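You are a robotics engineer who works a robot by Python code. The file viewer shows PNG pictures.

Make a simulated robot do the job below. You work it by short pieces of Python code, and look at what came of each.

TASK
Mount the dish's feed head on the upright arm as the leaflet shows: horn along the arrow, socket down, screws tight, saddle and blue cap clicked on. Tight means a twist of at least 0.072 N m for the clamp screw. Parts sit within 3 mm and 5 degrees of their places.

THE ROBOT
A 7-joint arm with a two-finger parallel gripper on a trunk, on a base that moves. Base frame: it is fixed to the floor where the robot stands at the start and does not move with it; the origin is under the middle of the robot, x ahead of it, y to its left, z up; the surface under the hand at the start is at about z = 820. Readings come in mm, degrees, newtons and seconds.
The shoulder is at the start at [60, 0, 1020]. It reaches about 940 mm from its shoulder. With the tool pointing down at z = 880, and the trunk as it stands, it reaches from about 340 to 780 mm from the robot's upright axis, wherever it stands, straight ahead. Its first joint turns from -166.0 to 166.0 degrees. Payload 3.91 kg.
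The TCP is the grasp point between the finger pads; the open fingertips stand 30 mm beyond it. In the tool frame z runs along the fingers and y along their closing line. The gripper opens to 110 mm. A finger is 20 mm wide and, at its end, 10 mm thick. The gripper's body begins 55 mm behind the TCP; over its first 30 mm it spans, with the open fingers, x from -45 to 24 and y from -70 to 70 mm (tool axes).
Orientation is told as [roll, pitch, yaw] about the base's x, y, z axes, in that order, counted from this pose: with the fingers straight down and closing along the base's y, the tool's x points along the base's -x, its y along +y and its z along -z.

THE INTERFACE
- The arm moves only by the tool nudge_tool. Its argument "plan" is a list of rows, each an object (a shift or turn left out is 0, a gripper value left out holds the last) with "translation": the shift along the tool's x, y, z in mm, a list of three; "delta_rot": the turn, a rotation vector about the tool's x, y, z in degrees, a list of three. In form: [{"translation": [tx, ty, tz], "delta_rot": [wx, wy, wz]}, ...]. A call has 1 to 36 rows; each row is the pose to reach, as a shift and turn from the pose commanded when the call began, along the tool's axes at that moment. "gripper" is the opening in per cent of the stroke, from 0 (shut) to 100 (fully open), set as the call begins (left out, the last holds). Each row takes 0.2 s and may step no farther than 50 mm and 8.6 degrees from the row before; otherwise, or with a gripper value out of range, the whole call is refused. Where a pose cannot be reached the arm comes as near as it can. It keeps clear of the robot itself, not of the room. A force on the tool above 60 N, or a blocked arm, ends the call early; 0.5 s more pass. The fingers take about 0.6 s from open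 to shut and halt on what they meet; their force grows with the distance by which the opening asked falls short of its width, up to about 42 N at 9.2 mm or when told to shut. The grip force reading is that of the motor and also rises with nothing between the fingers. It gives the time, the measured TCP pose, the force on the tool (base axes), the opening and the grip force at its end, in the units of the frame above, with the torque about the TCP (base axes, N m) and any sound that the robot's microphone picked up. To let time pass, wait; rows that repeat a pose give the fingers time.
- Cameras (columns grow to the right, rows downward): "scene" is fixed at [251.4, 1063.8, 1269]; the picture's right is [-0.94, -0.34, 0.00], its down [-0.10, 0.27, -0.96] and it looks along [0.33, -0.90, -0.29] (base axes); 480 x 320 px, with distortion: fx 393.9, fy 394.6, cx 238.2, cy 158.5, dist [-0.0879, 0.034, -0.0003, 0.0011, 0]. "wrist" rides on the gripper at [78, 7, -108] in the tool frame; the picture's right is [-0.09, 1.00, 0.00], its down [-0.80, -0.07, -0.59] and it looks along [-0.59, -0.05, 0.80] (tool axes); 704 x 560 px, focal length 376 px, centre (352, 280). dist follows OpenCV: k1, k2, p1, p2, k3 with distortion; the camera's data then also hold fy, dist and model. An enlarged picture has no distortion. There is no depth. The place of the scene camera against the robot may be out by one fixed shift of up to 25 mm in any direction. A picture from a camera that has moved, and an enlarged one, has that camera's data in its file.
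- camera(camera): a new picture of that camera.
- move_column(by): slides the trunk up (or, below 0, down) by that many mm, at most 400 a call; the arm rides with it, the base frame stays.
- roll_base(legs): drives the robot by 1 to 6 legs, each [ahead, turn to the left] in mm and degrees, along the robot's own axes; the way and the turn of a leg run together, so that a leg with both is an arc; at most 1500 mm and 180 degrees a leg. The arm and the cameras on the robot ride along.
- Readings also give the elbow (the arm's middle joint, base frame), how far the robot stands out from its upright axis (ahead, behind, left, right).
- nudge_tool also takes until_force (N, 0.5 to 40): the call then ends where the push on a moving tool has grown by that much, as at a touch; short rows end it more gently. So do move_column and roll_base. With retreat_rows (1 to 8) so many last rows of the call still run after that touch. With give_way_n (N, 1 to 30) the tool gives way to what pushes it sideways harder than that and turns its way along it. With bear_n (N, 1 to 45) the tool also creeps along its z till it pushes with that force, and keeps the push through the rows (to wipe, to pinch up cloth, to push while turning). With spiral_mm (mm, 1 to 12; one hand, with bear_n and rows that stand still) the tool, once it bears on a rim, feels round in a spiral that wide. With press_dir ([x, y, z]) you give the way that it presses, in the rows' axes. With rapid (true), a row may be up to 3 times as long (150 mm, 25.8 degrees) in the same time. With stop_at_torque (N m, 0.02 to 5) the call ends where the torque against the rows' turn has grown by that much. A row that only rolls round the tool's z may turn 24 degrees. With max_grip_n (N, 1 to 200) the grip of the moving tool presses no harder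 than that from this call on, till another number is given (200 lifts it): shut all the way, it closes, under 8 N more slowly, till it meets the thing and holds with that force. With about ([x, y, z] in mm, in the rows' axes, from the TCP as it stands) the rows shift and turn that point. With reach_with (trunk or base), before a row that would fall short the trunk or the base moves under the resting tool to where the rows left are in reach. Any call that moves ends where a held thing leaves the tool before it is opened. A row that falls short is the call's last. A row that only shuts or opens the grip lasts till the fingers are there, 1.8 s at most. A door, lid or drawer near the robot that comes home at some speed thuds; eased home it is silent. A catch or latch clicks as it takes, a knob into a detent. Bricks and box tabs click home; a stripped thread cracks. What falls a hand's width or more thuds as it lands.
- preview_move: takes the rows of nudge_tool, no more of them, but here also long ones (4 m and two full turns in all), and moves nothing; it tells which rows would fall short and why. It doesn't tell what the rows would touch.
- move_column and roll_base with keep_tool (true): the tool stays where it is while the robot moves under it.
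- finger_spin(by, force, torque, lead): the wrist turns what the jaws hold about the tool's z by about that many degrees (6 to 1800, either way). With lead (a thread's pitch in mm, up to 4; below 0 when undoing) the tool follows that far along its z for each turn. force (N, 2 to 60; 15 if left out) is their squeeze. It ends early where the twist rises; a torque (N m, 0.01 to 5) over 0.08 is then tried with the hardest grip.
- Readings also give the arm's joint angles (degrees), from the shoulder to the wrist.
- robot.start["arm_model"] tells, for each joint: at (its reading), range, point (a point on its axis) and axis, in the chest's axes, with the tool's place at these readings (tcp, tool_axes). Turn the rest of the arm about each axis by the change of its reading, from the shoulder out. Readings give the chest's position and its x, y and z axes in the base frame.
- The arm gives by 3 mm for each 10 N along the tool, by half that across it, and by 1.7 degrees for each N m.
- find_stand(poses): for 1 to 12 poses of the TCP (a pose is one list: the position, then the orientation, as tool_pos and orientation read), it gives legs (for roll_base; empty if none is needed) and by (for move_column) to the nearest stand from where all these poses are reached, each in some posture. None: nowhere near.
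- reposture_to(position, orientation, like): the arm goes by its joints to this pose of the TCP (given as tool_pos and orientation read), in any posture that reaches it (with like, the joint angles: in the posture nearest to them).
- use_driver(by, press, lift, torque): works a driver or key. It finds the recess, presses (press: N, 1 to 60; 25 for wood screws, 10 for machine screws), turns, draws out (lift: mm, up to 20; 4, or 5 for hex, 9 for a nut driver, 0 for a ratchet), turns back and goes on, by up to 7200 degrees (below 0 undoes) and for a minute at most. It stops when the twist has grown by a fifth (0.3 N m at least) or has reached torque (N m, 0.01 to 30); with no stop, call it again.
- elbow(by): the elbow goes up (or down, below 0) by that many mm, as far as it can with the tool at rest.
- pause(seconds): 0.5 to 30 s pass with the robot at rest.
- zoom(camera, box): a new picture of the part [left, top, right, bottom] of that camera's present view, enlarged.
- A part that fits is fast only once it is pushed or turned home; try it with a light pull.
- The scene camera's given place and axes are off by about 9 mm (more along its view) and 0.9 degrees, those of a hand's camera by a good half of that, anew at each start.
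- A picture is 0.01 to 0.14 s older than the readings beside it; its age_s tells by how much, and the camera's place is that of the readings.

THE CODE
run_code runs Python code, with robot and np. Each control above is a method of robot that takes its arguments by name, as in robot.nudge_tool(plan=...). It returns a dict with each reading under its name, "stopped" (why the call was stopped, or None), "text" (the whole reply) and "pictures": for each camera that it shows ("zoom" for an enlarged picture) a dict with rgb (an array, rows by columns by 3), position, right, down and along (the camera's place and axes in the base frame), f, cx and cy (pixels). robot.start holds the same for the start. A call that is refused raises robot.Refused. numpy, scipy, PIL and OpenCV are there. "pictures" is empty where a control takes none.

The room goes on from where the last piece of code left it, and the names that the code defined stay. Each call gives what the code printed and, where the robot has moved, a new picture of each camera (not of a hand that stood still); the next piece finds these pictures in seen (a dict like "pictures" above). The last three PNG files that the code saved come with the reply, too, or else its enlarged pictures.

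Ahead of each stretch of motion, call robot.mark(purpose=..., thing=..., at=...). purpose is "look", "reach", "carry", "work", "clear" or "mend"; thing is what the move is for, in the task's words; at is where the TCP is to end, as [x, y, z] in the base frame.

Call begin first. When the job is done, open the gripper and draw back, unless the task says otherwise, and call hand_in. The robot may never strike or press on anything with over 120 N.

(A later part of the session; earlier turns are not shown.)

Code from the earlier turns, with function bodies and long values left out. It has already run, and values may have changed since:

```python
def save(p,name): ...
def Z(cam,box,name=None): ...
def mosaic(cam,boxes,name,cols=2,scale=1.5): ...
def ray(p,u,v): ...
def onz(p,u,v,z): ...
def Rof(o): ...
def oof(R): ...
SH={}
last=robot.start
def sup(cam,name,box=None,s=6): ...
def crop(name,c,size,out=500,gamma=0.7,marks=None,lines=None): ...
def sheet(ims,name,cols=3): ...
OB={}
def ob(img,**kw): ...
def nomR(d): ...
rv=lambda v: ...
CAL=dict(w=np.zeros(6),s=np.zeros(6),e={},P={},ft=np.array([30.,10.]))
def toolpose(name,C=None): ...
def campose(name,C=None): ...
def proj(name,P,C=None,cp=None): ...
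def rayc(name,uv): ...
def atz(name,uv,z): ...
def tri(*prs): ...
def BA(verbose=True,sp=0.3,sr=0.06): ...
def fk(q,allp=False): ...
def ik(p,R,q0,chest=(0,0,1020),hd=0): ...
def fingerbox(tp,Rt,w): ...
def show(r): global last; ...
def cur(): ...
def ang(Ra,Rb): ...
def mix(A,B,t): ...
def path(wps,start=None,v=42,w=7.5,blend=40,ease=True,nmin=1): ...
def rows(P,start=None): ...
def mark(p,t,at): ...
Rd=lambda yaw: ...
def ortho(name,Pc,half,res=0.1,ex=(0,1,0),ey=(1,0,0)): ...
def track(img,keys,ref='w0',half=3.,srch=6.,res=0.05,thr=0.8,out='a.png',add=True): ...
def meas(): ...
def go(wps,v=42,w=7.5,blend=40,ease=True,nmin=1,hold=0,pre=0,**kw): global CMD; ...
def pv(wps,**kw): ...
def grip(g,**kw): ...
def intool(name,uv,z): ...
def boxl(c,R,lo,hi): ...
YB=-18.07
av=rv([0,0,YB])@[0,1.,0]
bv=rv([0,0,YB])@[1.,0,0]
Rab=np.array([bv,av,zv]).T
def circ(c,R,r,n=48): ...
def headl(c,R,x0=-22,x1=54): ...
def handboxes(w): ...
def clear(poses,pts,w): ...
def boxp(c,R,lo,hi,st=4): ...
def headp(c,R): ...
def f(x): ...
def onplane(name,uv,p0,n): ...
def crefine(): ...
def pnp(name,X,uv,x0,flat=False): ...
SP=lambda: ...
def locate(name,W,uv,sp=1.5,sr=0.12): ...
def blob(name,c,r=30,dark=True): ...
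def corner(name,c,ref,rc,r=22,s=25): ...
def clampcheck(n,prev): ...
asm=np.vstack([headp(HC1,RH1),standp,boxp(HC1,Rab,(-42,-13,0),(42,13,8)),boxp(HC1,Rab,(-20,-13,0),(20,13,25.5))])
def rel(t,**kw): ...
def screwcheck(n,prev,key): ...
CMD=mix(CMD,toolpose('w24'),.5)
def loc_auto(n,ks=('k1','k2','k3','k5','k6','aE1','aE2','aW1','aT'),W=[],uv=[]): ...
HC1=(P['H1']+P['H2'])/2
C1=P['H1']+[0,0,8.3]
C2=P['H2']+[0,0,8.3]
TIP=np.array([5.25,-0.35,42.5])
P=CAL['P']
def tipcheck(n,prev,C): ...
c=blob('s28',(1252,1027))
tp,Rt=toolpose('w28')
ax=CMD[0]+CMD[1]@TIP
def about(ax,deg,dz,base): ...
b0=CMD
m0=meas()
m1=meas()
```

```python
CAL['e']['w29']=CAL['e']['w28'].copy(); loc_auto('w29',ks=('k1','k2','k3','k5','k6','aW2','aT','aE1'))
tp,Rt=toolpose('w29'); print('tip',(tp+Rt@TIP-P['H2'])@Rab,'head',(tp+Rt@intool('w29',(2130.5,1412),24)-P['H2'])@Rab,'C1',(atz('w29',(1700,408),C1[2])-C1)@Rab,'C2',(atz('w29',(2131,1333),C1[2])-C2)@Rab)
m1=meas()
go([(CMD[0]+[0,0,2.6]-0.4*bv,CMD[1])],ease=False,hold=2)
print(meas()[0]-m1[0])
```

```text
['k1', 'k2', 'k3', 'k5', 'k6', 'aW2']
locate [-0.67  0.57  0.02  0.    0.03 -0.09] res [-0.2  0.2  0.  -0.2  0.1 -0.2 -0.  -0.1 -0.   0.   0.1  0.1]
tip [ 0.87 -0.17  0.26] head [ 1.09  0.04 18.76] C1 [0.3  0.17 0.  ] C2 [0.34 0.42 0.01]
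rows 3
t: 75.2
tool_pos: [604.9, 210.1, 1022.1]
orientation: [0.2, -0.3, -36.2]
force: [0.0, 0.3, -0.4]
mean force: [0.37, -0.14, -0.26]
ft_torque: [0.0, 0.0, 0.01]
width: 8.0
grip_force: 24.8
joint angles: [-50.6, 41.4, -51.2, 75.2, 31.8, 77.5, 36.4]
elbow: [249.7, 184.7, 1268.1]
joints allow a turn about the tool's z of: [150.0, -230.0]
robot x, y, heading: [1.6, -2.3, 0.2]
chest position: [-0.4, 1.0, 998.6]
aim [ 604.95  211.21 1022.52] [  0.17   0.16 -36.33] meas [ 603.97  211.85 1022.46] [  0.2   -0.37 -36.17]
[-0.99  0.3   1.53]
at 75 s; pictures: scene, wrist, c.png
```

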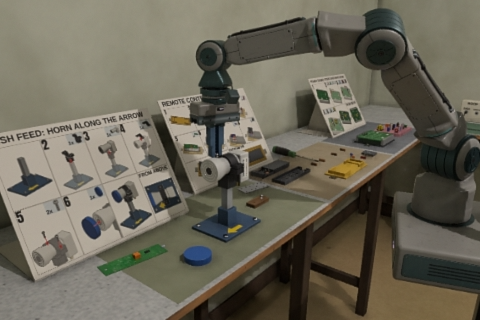

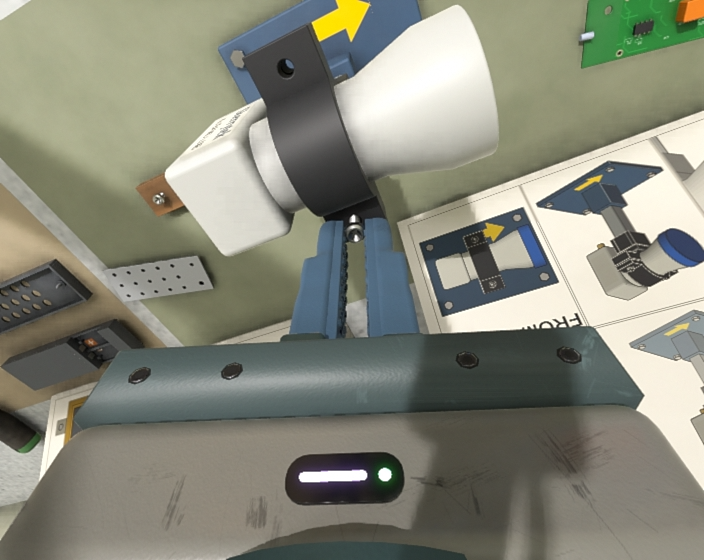

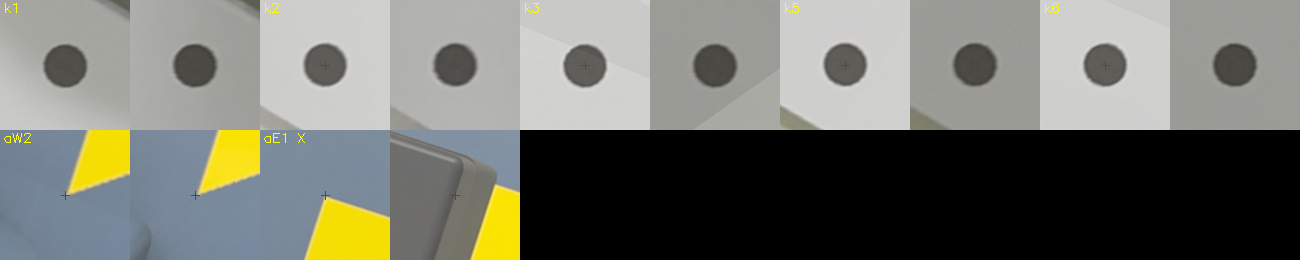

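```python
def chk(n,prev,H):
    sup('wrist',n,[0,0,480,330]); CAL['e'][n]=CAL['e'][prev].copy(); loc_auto(n,ks=('k1','k2','k3','k5','k6','aW2','aT','aW1','aE1','aE2'))
    tp,Rt=toolpose(n); q=(tp+Rt@TIP-H)@Rab; print('tip-hole (b,a,z)',q,oof(Rt))
    sheet([crop(n,(2130,1300),500,750,.45,marks=[proj(n,H+[0,0,8.3])]),crop(n,proj(n,C1 if H is P['H2'] else C2),500,750,.45,marks=[proj(n,C1),proj(n,C2)])],'c.png',2); return q
q=chk('w30','w29',P['H2'])
```

```text
['k1', 'k2', 'k3', 'k5', 'k6', 'aW2']
locate [ 0.24 -0.23  0.8  -0.02  0.   -0.07] res [-0.   0.2  0.3 -0.1 -0.3 -0.  -0.2 -0.2 -0.   0.1  0.2  0.1]
tip-hole (b,a,z) [ 0.16 -0.09  2.23] [  0.18  -0.4  -36.23]
at 75 s; pictures: c.png
```

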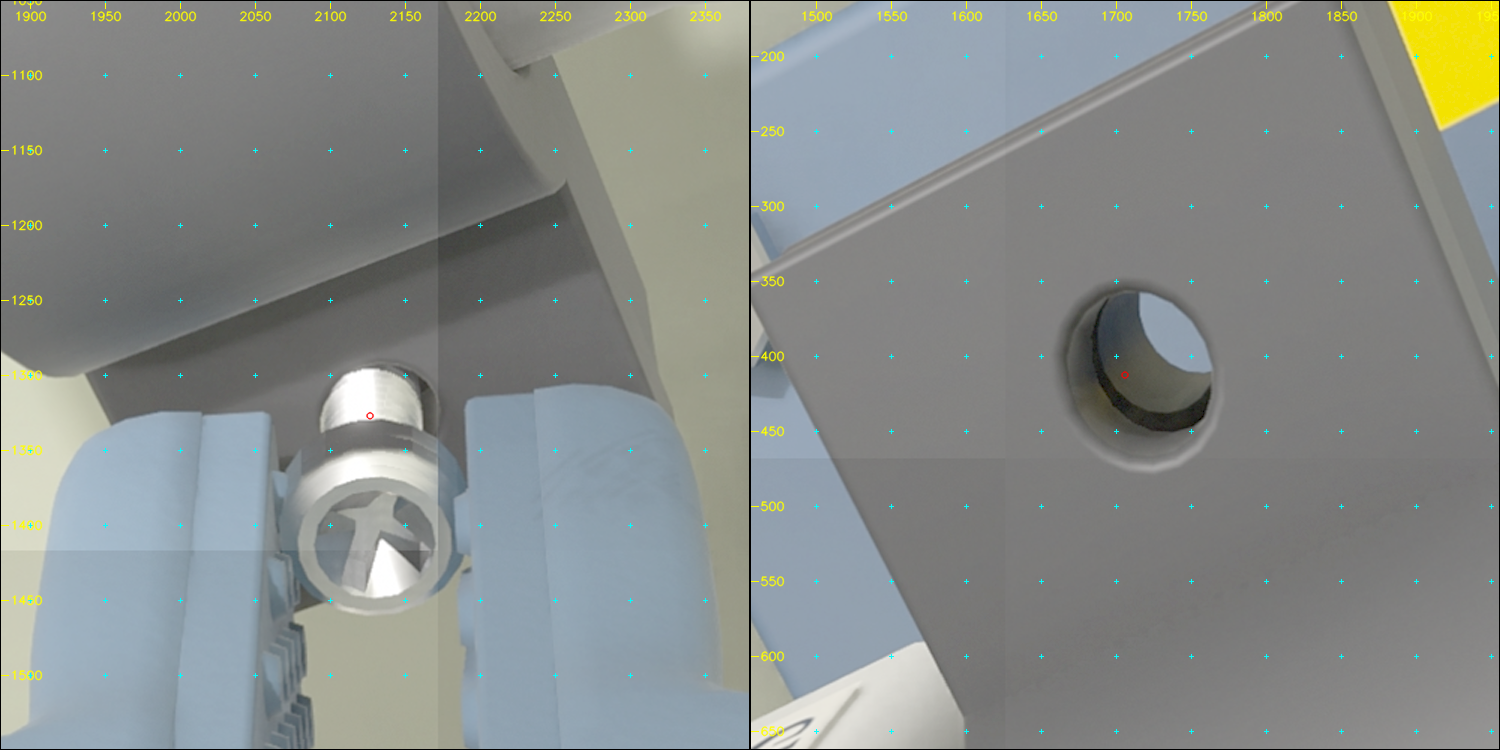

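```python
ax=CMD[0]+CMD[1]@TIP; b0=CMD; m0=meas()
go([about(ax,a,-a/36*1.0,b0) for a in (12,24,36)],w=12,blend=0.01,ease=False)
q=chk('w31','w30',P['H2'])
go([(CMD[0]-Rab@[q[0]*.8,q[1]*.8,0]+[0,0,-1],CMD[1]),(CMD[0]-Rab@[q[0]*.8,q[1]*.8,0]+[0,0,-6],CMD[1])],v=1.0,blend=.2,ease=False,until_force=4)
q=chk('w32','w31',P['H2'])
```

```text
rows 4
t: 76.5
tool_pos: [605.6, 215.3, 1019.5]
orientation: [-0.1, -0.1, -0.2]
force: [0.6, 0.6, 0.0]
ft_torque: [-0.03, 0.02, 0.02]
width: 8.0
grip_force: 25.1
joint angles: [-46.7, 39.4, -43.3, 74.3, 26.6, 76.2, 4.1]
elbow: [259.2, 174.0, 1276.1]
joints allow a turn about the tool's z of: [190.0, -200.0]
robot x, y, heading: [1.6, -2.3, 0.2]
chest position: [-0.2, -0.6, 1001.9]
aim [ 605.86  214.4  1021.52] [ 0.17  0.16 -0.33] meas [ 605.27  214.93 1021.46] [-0.15 -0.12 -0.18]
['k3', 'k5', 'k6']
locate [-0.01  0.19  0.13 -0.   -0.   -0.03] res [ 0.3  0.3 -0.2 -0.2 -0.  -0.1]
tip-hole (b,a,z) [ 0.63 -0.58  1.27] [-0.17 -0.14 -0.2 ]
rows 7
t: 78.1
tool_pos: [605.5, 214.6, 1017.0]
orientation: [0.0, -0.1, -0.3]
force: [-0.8, 0.2, 2.4]
ft_torque: [0.0, 0.03, 0.04]
width: 8.0
grip_force: 25.4
joint angles: [-46.7, 39.7, -43.1, 74.8, 26.8, 75.6, 4.2]
elbow: [260.6, 174.8, 1276.9]
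joints allow a turn about the tool's z of: [190.0, -200.0]
robot x, y, heading: [1.6, -2.3, 0.2]
chest position: [-0.4, -0.6, 1001.9]
aim [ 605.53  215.   1015.52] [ 0.17  0.16 -0.33] meas [ 605.56  215.1  1017.19] [-0.04 -0.11 -0.34]
['k3', 'k5', 'k6']
locate [-0.51  0.13  0.68 -0.03  0.01 -0.04] res [ 0.5  0.2 -0.3 -0.1 -0.2 -0.1]
tip-hole (b,a,z) [ 0.39 -0.1  -3.22] [-0.1  -0.11 -0.41]
at 79 s; pictures: scene, wrist, c.png
```

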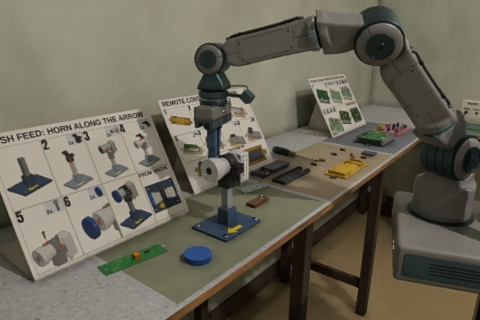

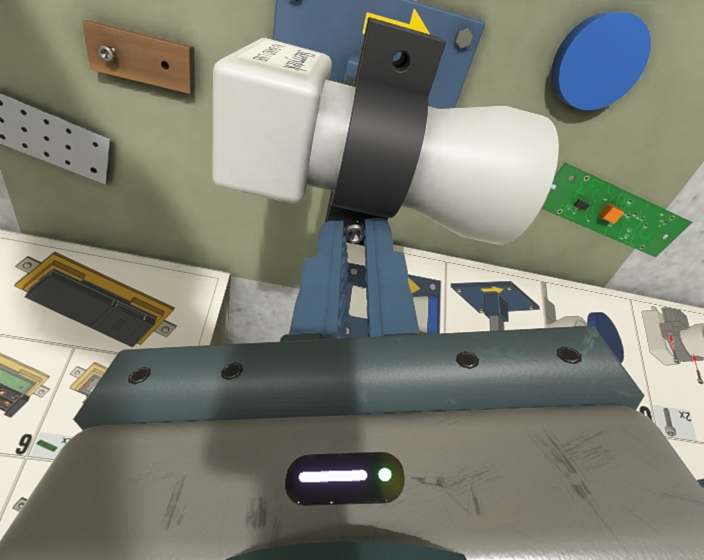

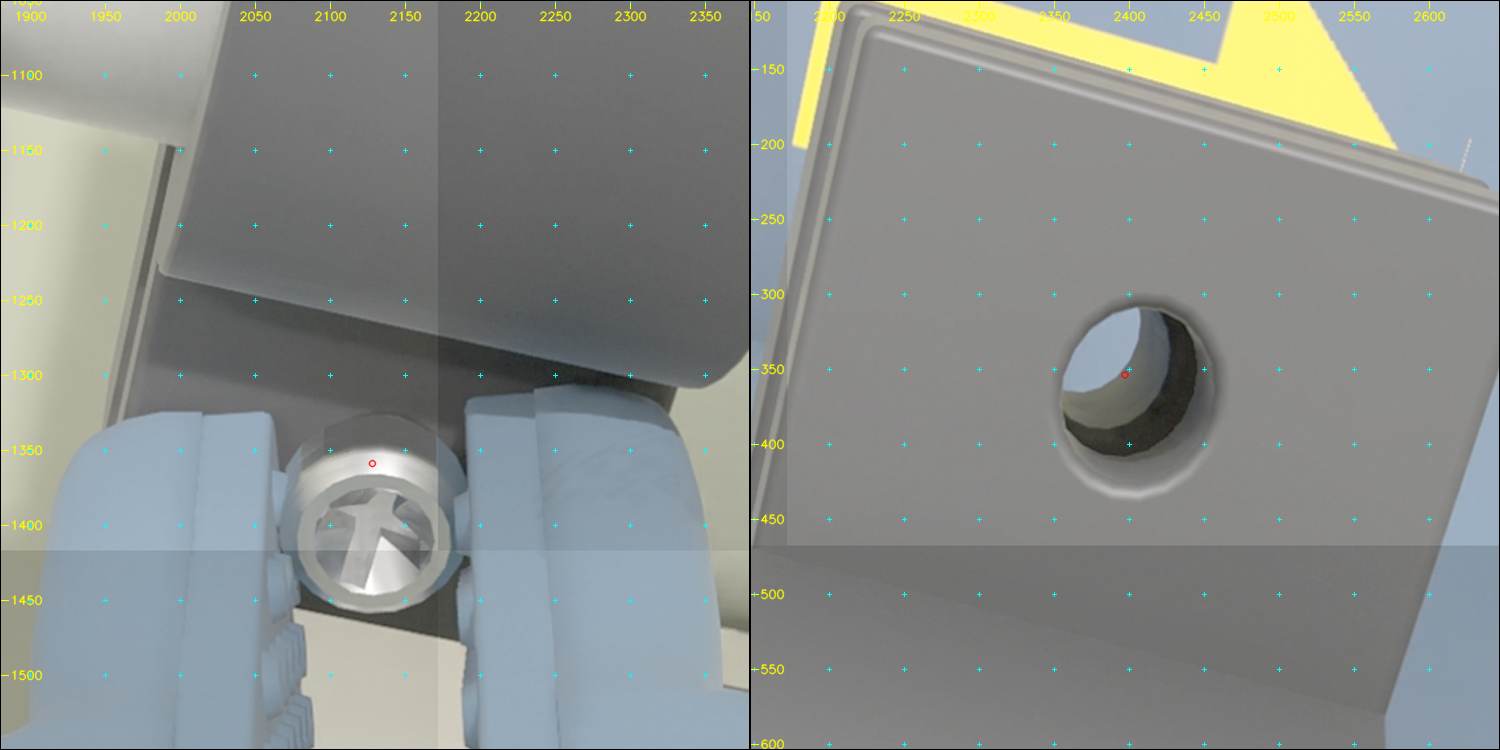

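```python
sup('scene','s32',[190,130,270,200])
sheet([crop('s25',(1400,985),160,533,.45),crop('s32',(1400,985),160,533,.45),crop('s32',(1310,935),120,533,.45)],'a.png',3)
c=blob('s32',(1252,1027)); print(c,(onplane('s32',c,HC1,bv)-HC1)@Rab)
tp,Rt=toolpose('w32')
for x,y in((10,14),(10,4),(10,-4),(-10,14),(-10,-14)):
    q=(tp+Rt@[x,y,30]-HC1)@Rab; print(q,np.hypot(q[0],q[2]))
```

```text
[1252.72 1026.68] [-0.   63.53  0.13]
[24.4  12.1   8.54] 25.84910195482275
[27.43  2.57  8.56] 28.735301286974586
[29.86 -5.05  8.57] 31.064582409833747
[43.45 18.17  8.58] 44.292432592782596
[51.95 -8.51  8.63] 52.66069965910307
at 79 s; pictures: a.png
```

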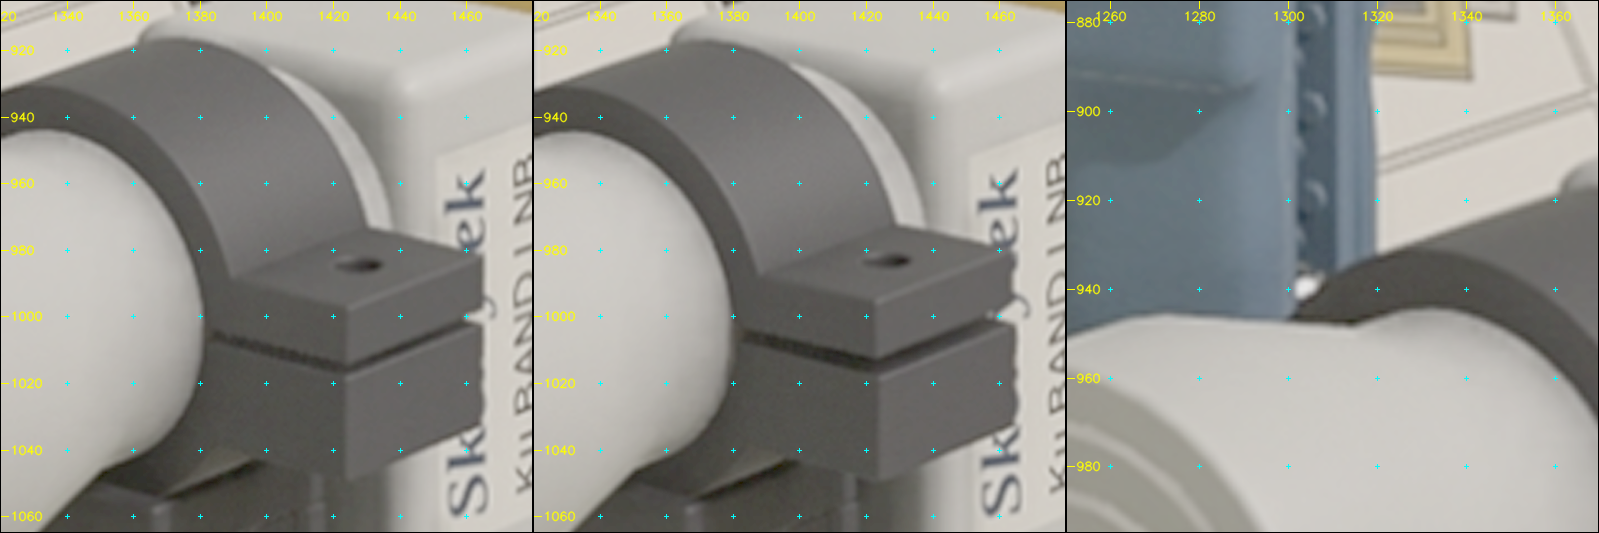

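```python
ax=CMD[0]+CMD[1]@TIP; b0=CMD; m0=meas()
go([about(ax,-a,0.2,b0) for a in (9,18)],w=9,blend=0.01,ease=False,hold=2)
q=chk('w33','w32',P['H2'])
```

```text
rows 5
t: 79.8
tool_pos: [604.4, 213.1, 1016.6]
orientation: [0.1, -0.1, -18.2]
force: [-1.3, -1.7, 2.4]
mean force: [-0.34, -0.78, 2.89]
ft_torque: [-0.03, 0.04, 0.02]
width: 8.0
grip_force: 24.8
joint angles: [-48.8, 41.0, -47.7, 74.8, 30.0, 76.8, 19.8]
elbow: [259.0, 185.0, 1271.5]
joints allow a turn about the tool's z of: [170.0, -210.0]
robot x, y, heading: [1.6, -2.3, 0.2]
chest position: [-0.7, -0.0, 999.8]
aim [ 605.32  213.33 1015.72] [  0.17   0.16 -18.33] meas [ 605.24  214.38 1016.57] [  0.07   0.04 -18.21]
['k1', 'k2', 'k3', 'k5', 'k6', 'aT']
locate [-0.5  -1.32  1.18 -0.03 -0.01 -0.1 ] res [ 0.  -0.1  0.1 -0.2 -0.   0.2 -0.3  0.3  0.  -0.1  0.1  0. ]
tip-hole (b,a,z) [ 0.46 -0.23 -3.41] [ -0.     0.09 -18.3 ]
at 82 s; pictures: scene, wrist, c.png
```

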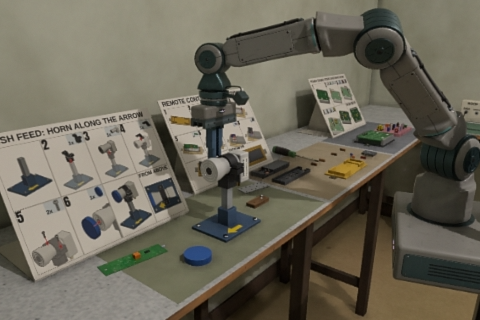

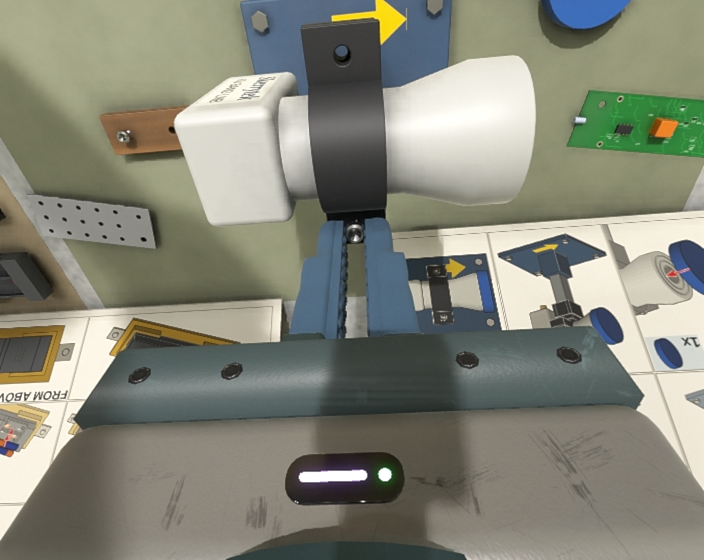

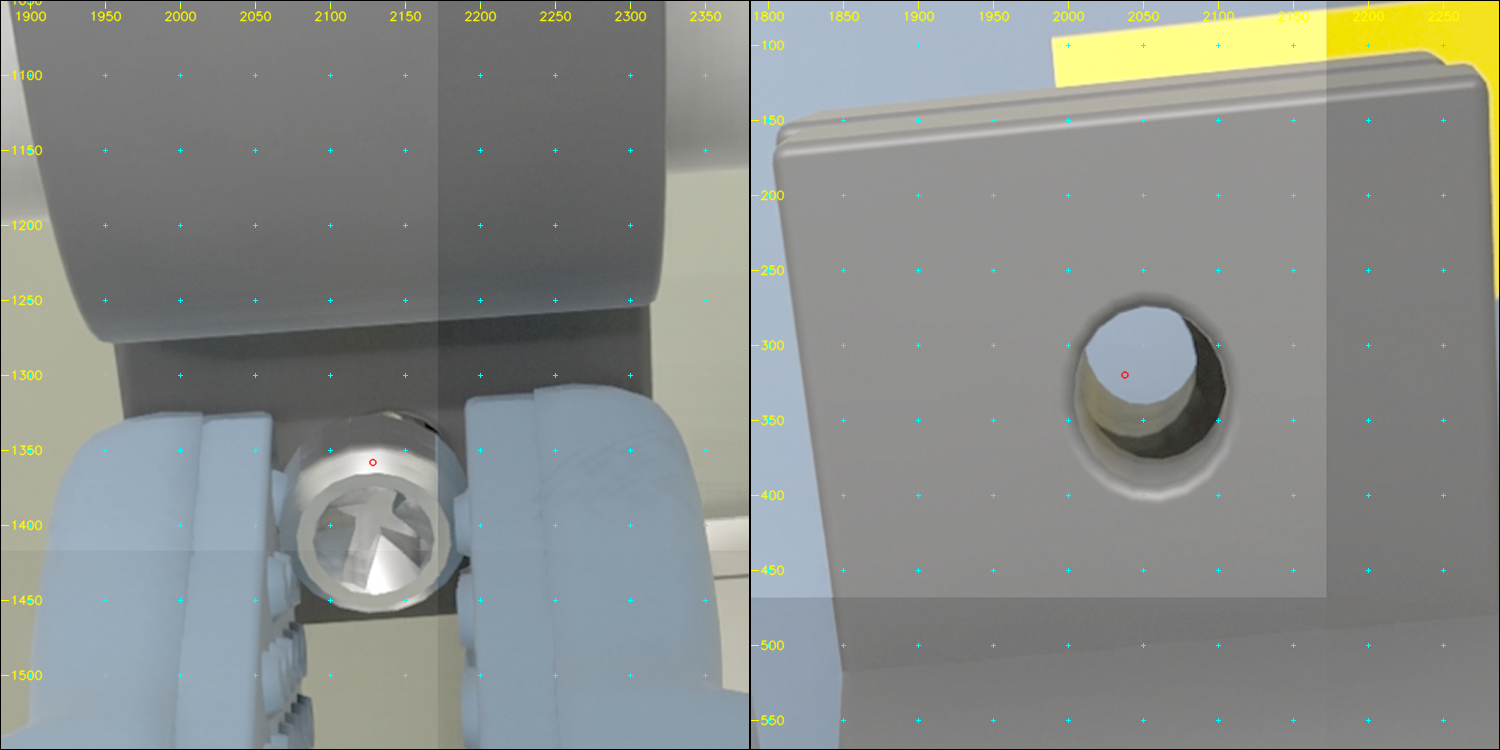

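```python
mark('clear','clamp screw',CMD[0]+[0,0,25])
go([(CMD[0]+[0,0,1],CMD[1]),(CMD[0]+[0,0,22],CMD[1])],gripper=16,pre=3,v=12,blend=.5)
q=chk('w34','w33',P['H2'])
sup('scene','s34',[190,130,270,200])
sheet([crop('s25',(1400,985),160,533,.45),crop('s34',(1400,985),160,533,.45),crop('s34',(1310,935),120,533,.45,marks=[proj('s34',P['H2']+[0,0,z]) for z in (12.5,15,17.5)])],'a.png',3)
```

```text
rows 7
t: 84.5
tool_pos: [606.3, 213.0, 1037.7]
orientation: [0.0, -0.1, -18.2]
force: [0.0, 1.1, 0.7]
ft_torque: [-0.01, 0.03, 0.0]
width: 18.0
grip_force: 0.1
joint angles: [-48.3, 40.3, -47.8, 72.1, 29.2, 79.7, 20.7]
elbow: [254.3, 179.2, 1272.6]
joints allow a turn about the tool's z of: [170.0, -210.0]
robot x, y, heading: [1.6, -2.3, 0.2]
chest position: [-0.4, 0.1, 999.7]
aim [ 605.32  213.33 1037.72] [  0.17   0.16 -18.33] meas [ 606.25  213.93 1037.47] [ -0.02   0.04 -18.24]
['k1', 'k2', 'k3', 'k5', 'k6', 'aT']
locate [ 0.21 -0.32  1.41 -0.04  0.   -0.02] res [-0.1  0.   0.2  0.   0.1 -0.  -0.3 -0.1  0.   0.1  0.1  0. ]
tip-hole (b,a,z) [ 1.62  0.57 17.63] [ -0.06   0.09 -18.28]
at 85 s; pictures: scene, wrist, c.png, a.png
```

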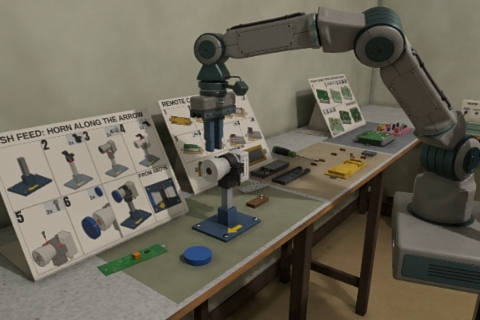

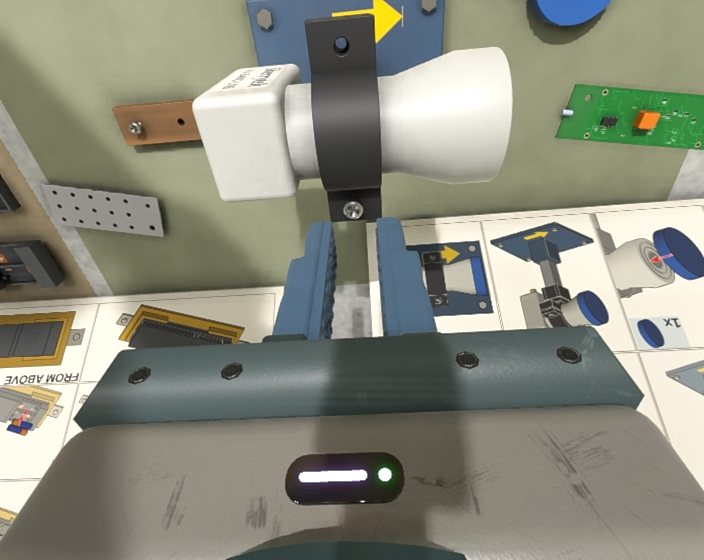

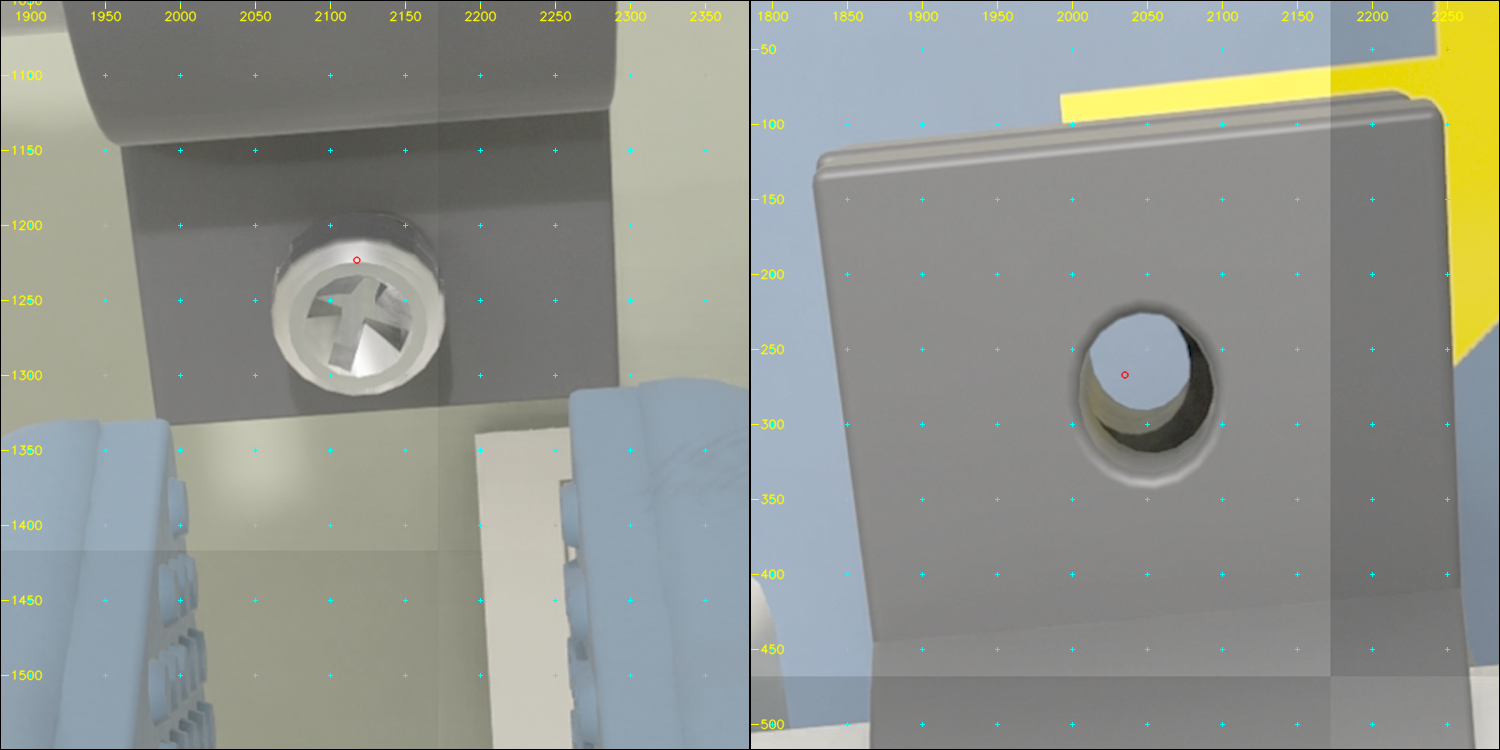

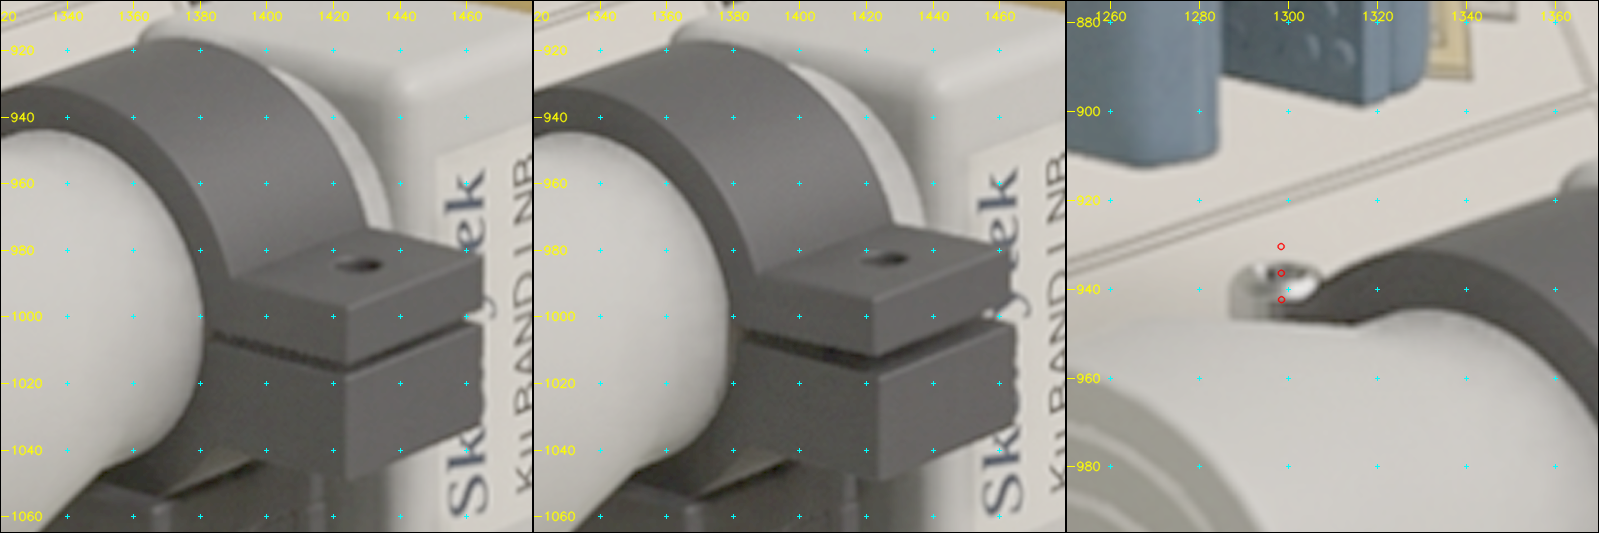

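```python
print(tri(('w34',(2119,1267)),('s34',(1298,936.5)))[0]-P['H2'])
Rs=Rd(YB+12); g=P['sc1']+[0,0,25.3]-Rs@[-5,0,0]; print(g)
CMD=mix(CMD,toolpose('w34'),.5)
wps=[(CMD[0]+[0,0,26],CMD[1]),(np.array([g[0],g[1],1055]),Rs),(g+[0,0,9],Rs)]
print(clear(path(wps,CMD,v=5,blend=45),asm,18))
mark('reach','clamp screw',g)
go(wps,blend=45,v=38)
CAL['e']['w34b']=CAL['e']['w21']*0
q=screwcheck('w35','w34b','sc1')
```

```text
[ 0.46 -0.17 14.96]
[527.63  50.84 864.99]
[47.08 72.08 99.96 61.5  10.67 33.75 10.78 33.8 ]
rows 12
t: 87.4
tool_pos: [528.3, 50.5, 871.6]
orientation: [0.0, -0.1, -6.0]
force: [0.3, -0.5, -0.3]
ft_torque: [0.05, -0.02, -0.01]
width: 18.0
grip_force: 0.0
joint angles: [-39.4, 35.3, -43.0, 110.9, 32.6, 46.6, -15.5]
elbow: [263.3, 136.5, 1294.0]
joints allow a turn about the tool's z of: [210.0, -240.0]
robot x, y, heading: [1.6, -2.3, 0.2]
chest position: [-0.5, -0.0, 999.8]
aim [527.63  50.84 873.99] [ 0.    0.   -6.07] meas [528.02  50.52 872.53] [-0.06 -0.09 -6.06]
locate [ 0.05 -0.14  0.14 -0.   -0.    0.  ] res [-0.  0.]
screw in tool [-4.58  0.47 33.38] [-0.09 -0.08 -6.09]
at 87 s; pictures: scene, wrist, b.png
```

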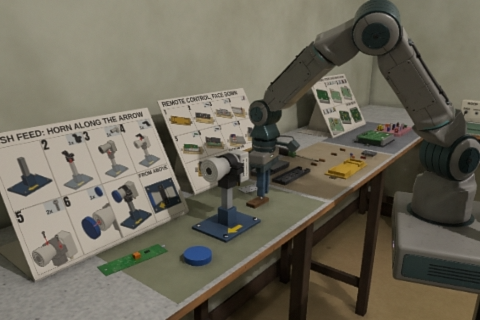

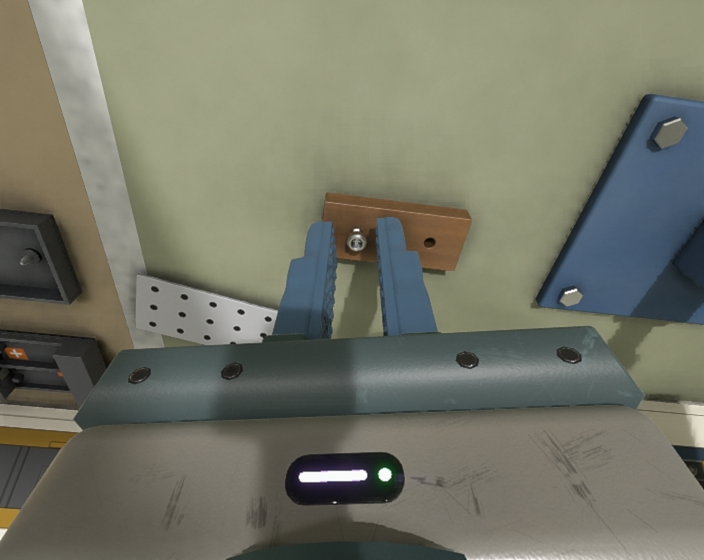

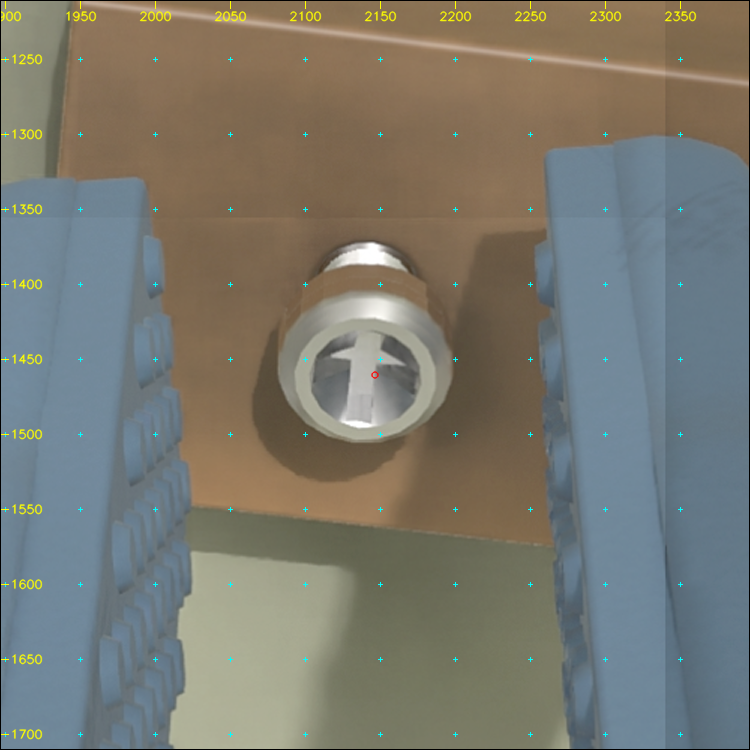

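```python
def screwcheck(n,prev,key):
    sup('wrist',n,[100,120,704,350]); CAL['e'][n]=CAL['e'][prev].copy()
    ks=['k1','k2','k6']
    track(n,ks,ref='w21',half=3,srch=3,out='b.png',thr=0.9)
    ks=[k for k in ks if (n,k) in OB]; W=[P[k] for k in ks]; uv=[OB.pop((n,k)) for k in ks]
    for k in('bA','bD'):
        OB[('w21',k+'3')]=proj('w21',P[k]); P[k+'3']=P[k].copy(); track(n,[k+'3'],ref='w21',half=7,srch=3,out='b.png',thr=0.8); OB.pop(('w21',k+'3'))
        if (n,k+'3') in OB: W.append(P[k]); uv.append(OB.pop((n,k+'3')))
    locate(n,W,uv)
    tp,Rt=toolpose(n); q=Rt.T@(P[key]-tp); print('screw in tool',q,oof(Rt))
    sheet([crop(n,proj(n,P[key]),500,750,.7,marks=[proj(n,P[key])])],'b.png',1); return q
q=screwcheck('w35','w34b','sc1'); q=intool('w35',(2140,1463),q[2]); print(q)
rel([q[0]+5,q[1],q[2]-25.3],v=5)
q=screwcheck('w36','w35','sc1')
```

```text
k1 1.0 [-0.2   0.25] [ 928.2 1735.2]
k2 1.0 [-0.25  0.35] [ 916.74 1945.38]
k6 0.99 [-0.2   0.15] [1260.32 1930.47]
bA3 0.42 [ 0.1 -0.7] [4024.82  803.05]
bD3 0.98 [-0.1 -0.4] [3426.1  1787.44]
locate [-0.21  0.19  0.45 -0.04  0.    0.02] res [ 0.4  0.3 -0.4  0.   0.  -0.2  0.  -0.1]
screw in tool [-4.87  0.19 33.68] [-0.13 -0.09 -6.07]
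[-4.9  -0.05 33.68]
rows 4
t: 88.5
tool_pos: [528.6, 50.8, 864.0]
orientation: [0.0, 0.0, -5.9]
force: [-0.3, -0.1, 0.1]
ft_torque: [-0.02, -0.01, 0.01]
width: 18.0
grip_force: 0.0
joint angles: [-38.9, 36.0, -42.2, 111.2, 33.3, 45.7, -16.0]
elbow: [266.8, 136.0, 1291.2]
joints allow a turn about the tool's z of: [210.0, -240.0]
robot x, y, heading: [1.6, -2.3, 0.2]
chest position: [-0.4, 0.1, 999.8]
aim [527.53  50.81 865.61] [ 0.    0.   -6.07] meas [528.93  51.72 864.21] [-0.1  -0.04 -5.99]
k1 1.0 [0.95 1.  ] [ 879.3  1791.98]
k2 1.0 [0.85 1.1 ] [ 870.41 2003.67]
k6 0.99 [0.8 0.9] [1223.32 1988.71]
bA3 0.74 [ 0.9 -0.8] [4082.1   844.55]
bD3 0.97 [ 0.4  -0.15] [3452.25 1847.9 ]
locate [-1.56 -0.15  1.27 -0.   -0.   -0.03] res [ 0.  -0.  -0.2  0.   0.2 -0.   0.   0. ]
screw in tool [-5.22 -1.03 25.89] [-0.14 -0.06 -6.07]
at 89 s; pictures: scene, wrist, b.png
```

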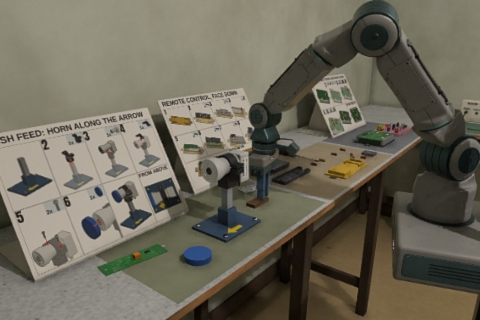

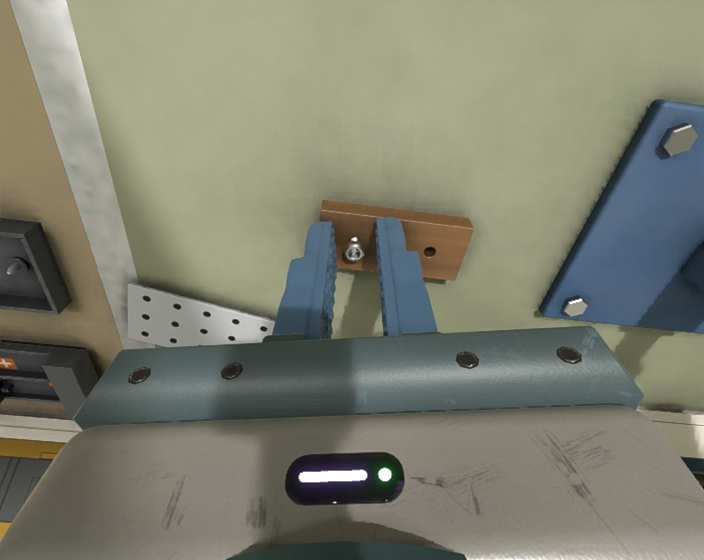

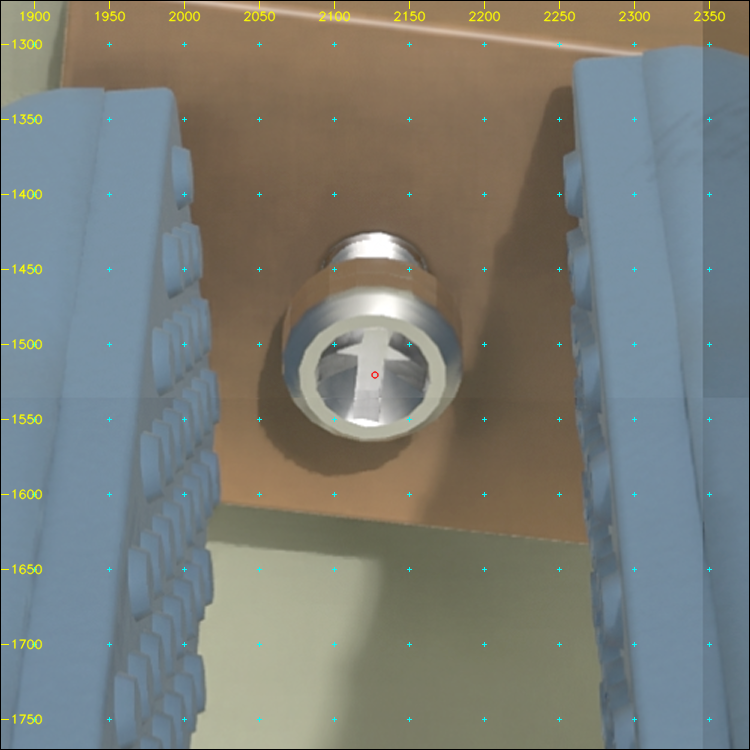

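```python
rel([0,-0.9,0.9],ease=False)
grip(0)
q=screwcheck('w37','w36','sc1')
if 7<last['width']<10:
    SIN=np.array([q[0],0,q[2]]); Ri=Rs
    hov=P['H1']+0.4*av+[0,0,9.2+4+18.5]-Ri@SIN; print(hov)
    CMD=mix(CMD,toolpose('w37'),.5)
    mark('carry','clamp screw',hov-[0,0,16])
    wps=[(CMD[0]+[0,0,40],CMD[1]),(np.array([CMD[0][0],CMD[0][1],1075]),CMD[1]),(hov+[0,0,38],Ri),(hov,Ri)]
    cl=clear(path(wps,CMD,v=5,blend=35),asm,9); print(cl)
    go(wps,blend=35,v=36)
    sup('wrist','w38',[0,0,704,340]); sup('scene','s38',[190,130,270,200]); SH['s38']['same']='w38'
    CAL['e']['w38']=np.zeros(6); loc_auto('w38',ks=('k1','k2','k3','k5','k6','aW2','aT','aW1','aE1','aE2'))
    tp,Rt=toolpose('w38'); S=[tp+Rt@(SIN+[0,0,z]) for z in (0,4.2,18.5)]
    sheet([crop('w38',(2130,1400),500,750,.55,marks=[proj('w38',q) for q in S+[P['H1']+[0,0,9.2]]]),crop('s38',proj('s38',S[2]),120,750,.5,marks=[proj('s38',q) for q in S+[P['H1']+[0,0,9.2]]])],'a.png',2)
```

```text
rows 1
t: 89.1
tool_pos: [526.8, 49.1, 863.9]
orientation: [0.0, -0.1, -5.9]
force: [0.1, -0.9, 0.4]
ft_torque: [-0.01, 0.0, -0.05]
width: 18.0
grip_force: 0.1
joint angles: [-38.8, 35.8, -42.2, 111.4, 33.3, 45.5, -16.2]
elbow: [266.9, 133.2, 1293.4]
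joints allow a turn about the tool's z of: [210.0, -240.0]
robot x, y, heading: [1.6, -2.3, 0.2]
chest position: [-0.4, 0.1, 999.8]
aim [527.44  49.91 864.71] [ 0.    0.   -6.07] meas [526.59  50.01 864.39] [-0.13 -0.02 -6.01]
t: 90.1
tool_pos: [526.8, 49.3, 863.9]
orientation: [0.0, -0.1, -5.9]
force: [0.3, -0.8, 0.5]
mean force: [-0.23, 0.14, 0.0]
ft_torque: [0.0, -0.01, -0.05]
width: 7.9
grip_force: 21.5
joint angles: [-38.8, 35.9, -42.2, 111.4, 33.3, 45.5, -16.2]
elbow: [266.9, 133.2, 1293.4]
joints allow a turn about the tool's z of: [210.0, -240.0]
robot x, y, heading: [1.6, -2.3, 0.2]
chest position: [-0.5, 0.1, 999.8]
k1 1.0 [-1.6 -0.5] [ 897.2  1797.18]
k2 1.0 [-1.55 -0.55] [ 886.73 2008.56]
k6 0.99 [-1.5  -0.45] [1240.09 1993.83]
bA3 0.51 [-1.6  -0.35] [4104.11  851.96]
bD3 0.97 [-1.55  0.05] [3470.6  1853.27]
locate [ 0.3  -0.04  0.88  0.03 -0.01 -0.02] res [ 0.  -0.   0.   0.1 -0.1 -0.1  0.   0.1]
screw in tool [-5.71  0.46 25.68] [-0.17  0.02 -6.09]
[ 531.45  236.75 1036.04]
[ 47.62  72.55 100.5   58.44   5.98  28.83   9.99  29.95]
rows 14
t: 93.3
tool_pos: [532.3, 233.8, 1035.5]
orientation: [0.0, 0.0, -5.9]
force: [0.3, -0.9, -0.3]
ft_torque: [0.0, 0.0, -0.01]
width: 7.9
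grip_force: 21.2
joint angles: [-59.4, 30.6, -48.0, 87.6, 23.2, 72.3, 14.3]
elbow: [196.4, 169.3, 1313.5]
joints allow a turn about the tool's z of: [180.0, -200.0]
robot x, y, heading: [1.6, -2.3, 0.2]
chest position: [-0.4, 0.2, 999.7]
aim [ 531.45  236.75 1036.04] [ 0.    0.   -6.07] meas [ 532.84  234.48 1036.43] [-0.17 -0.05 -6.02]
['k1', 'k2', 'k3', 'k5', 'k6', 'aW2', 'aT', 'aW1', 'aE1', 'aE2']
locate [-1.27  0.14  0.07  0.02  0.03 -0.04] res [-0.1  0.1  0.2 -0.  -0.1 -0.2 -0.2 -0.1 -0.   0.1 -0.3  0.3  0.3 -0.1 -0.1 -0.1  0.1  0.   0.1 -0.2]
at 93 s; pictures: scene, wrist, b.png, c.png, a.png
```

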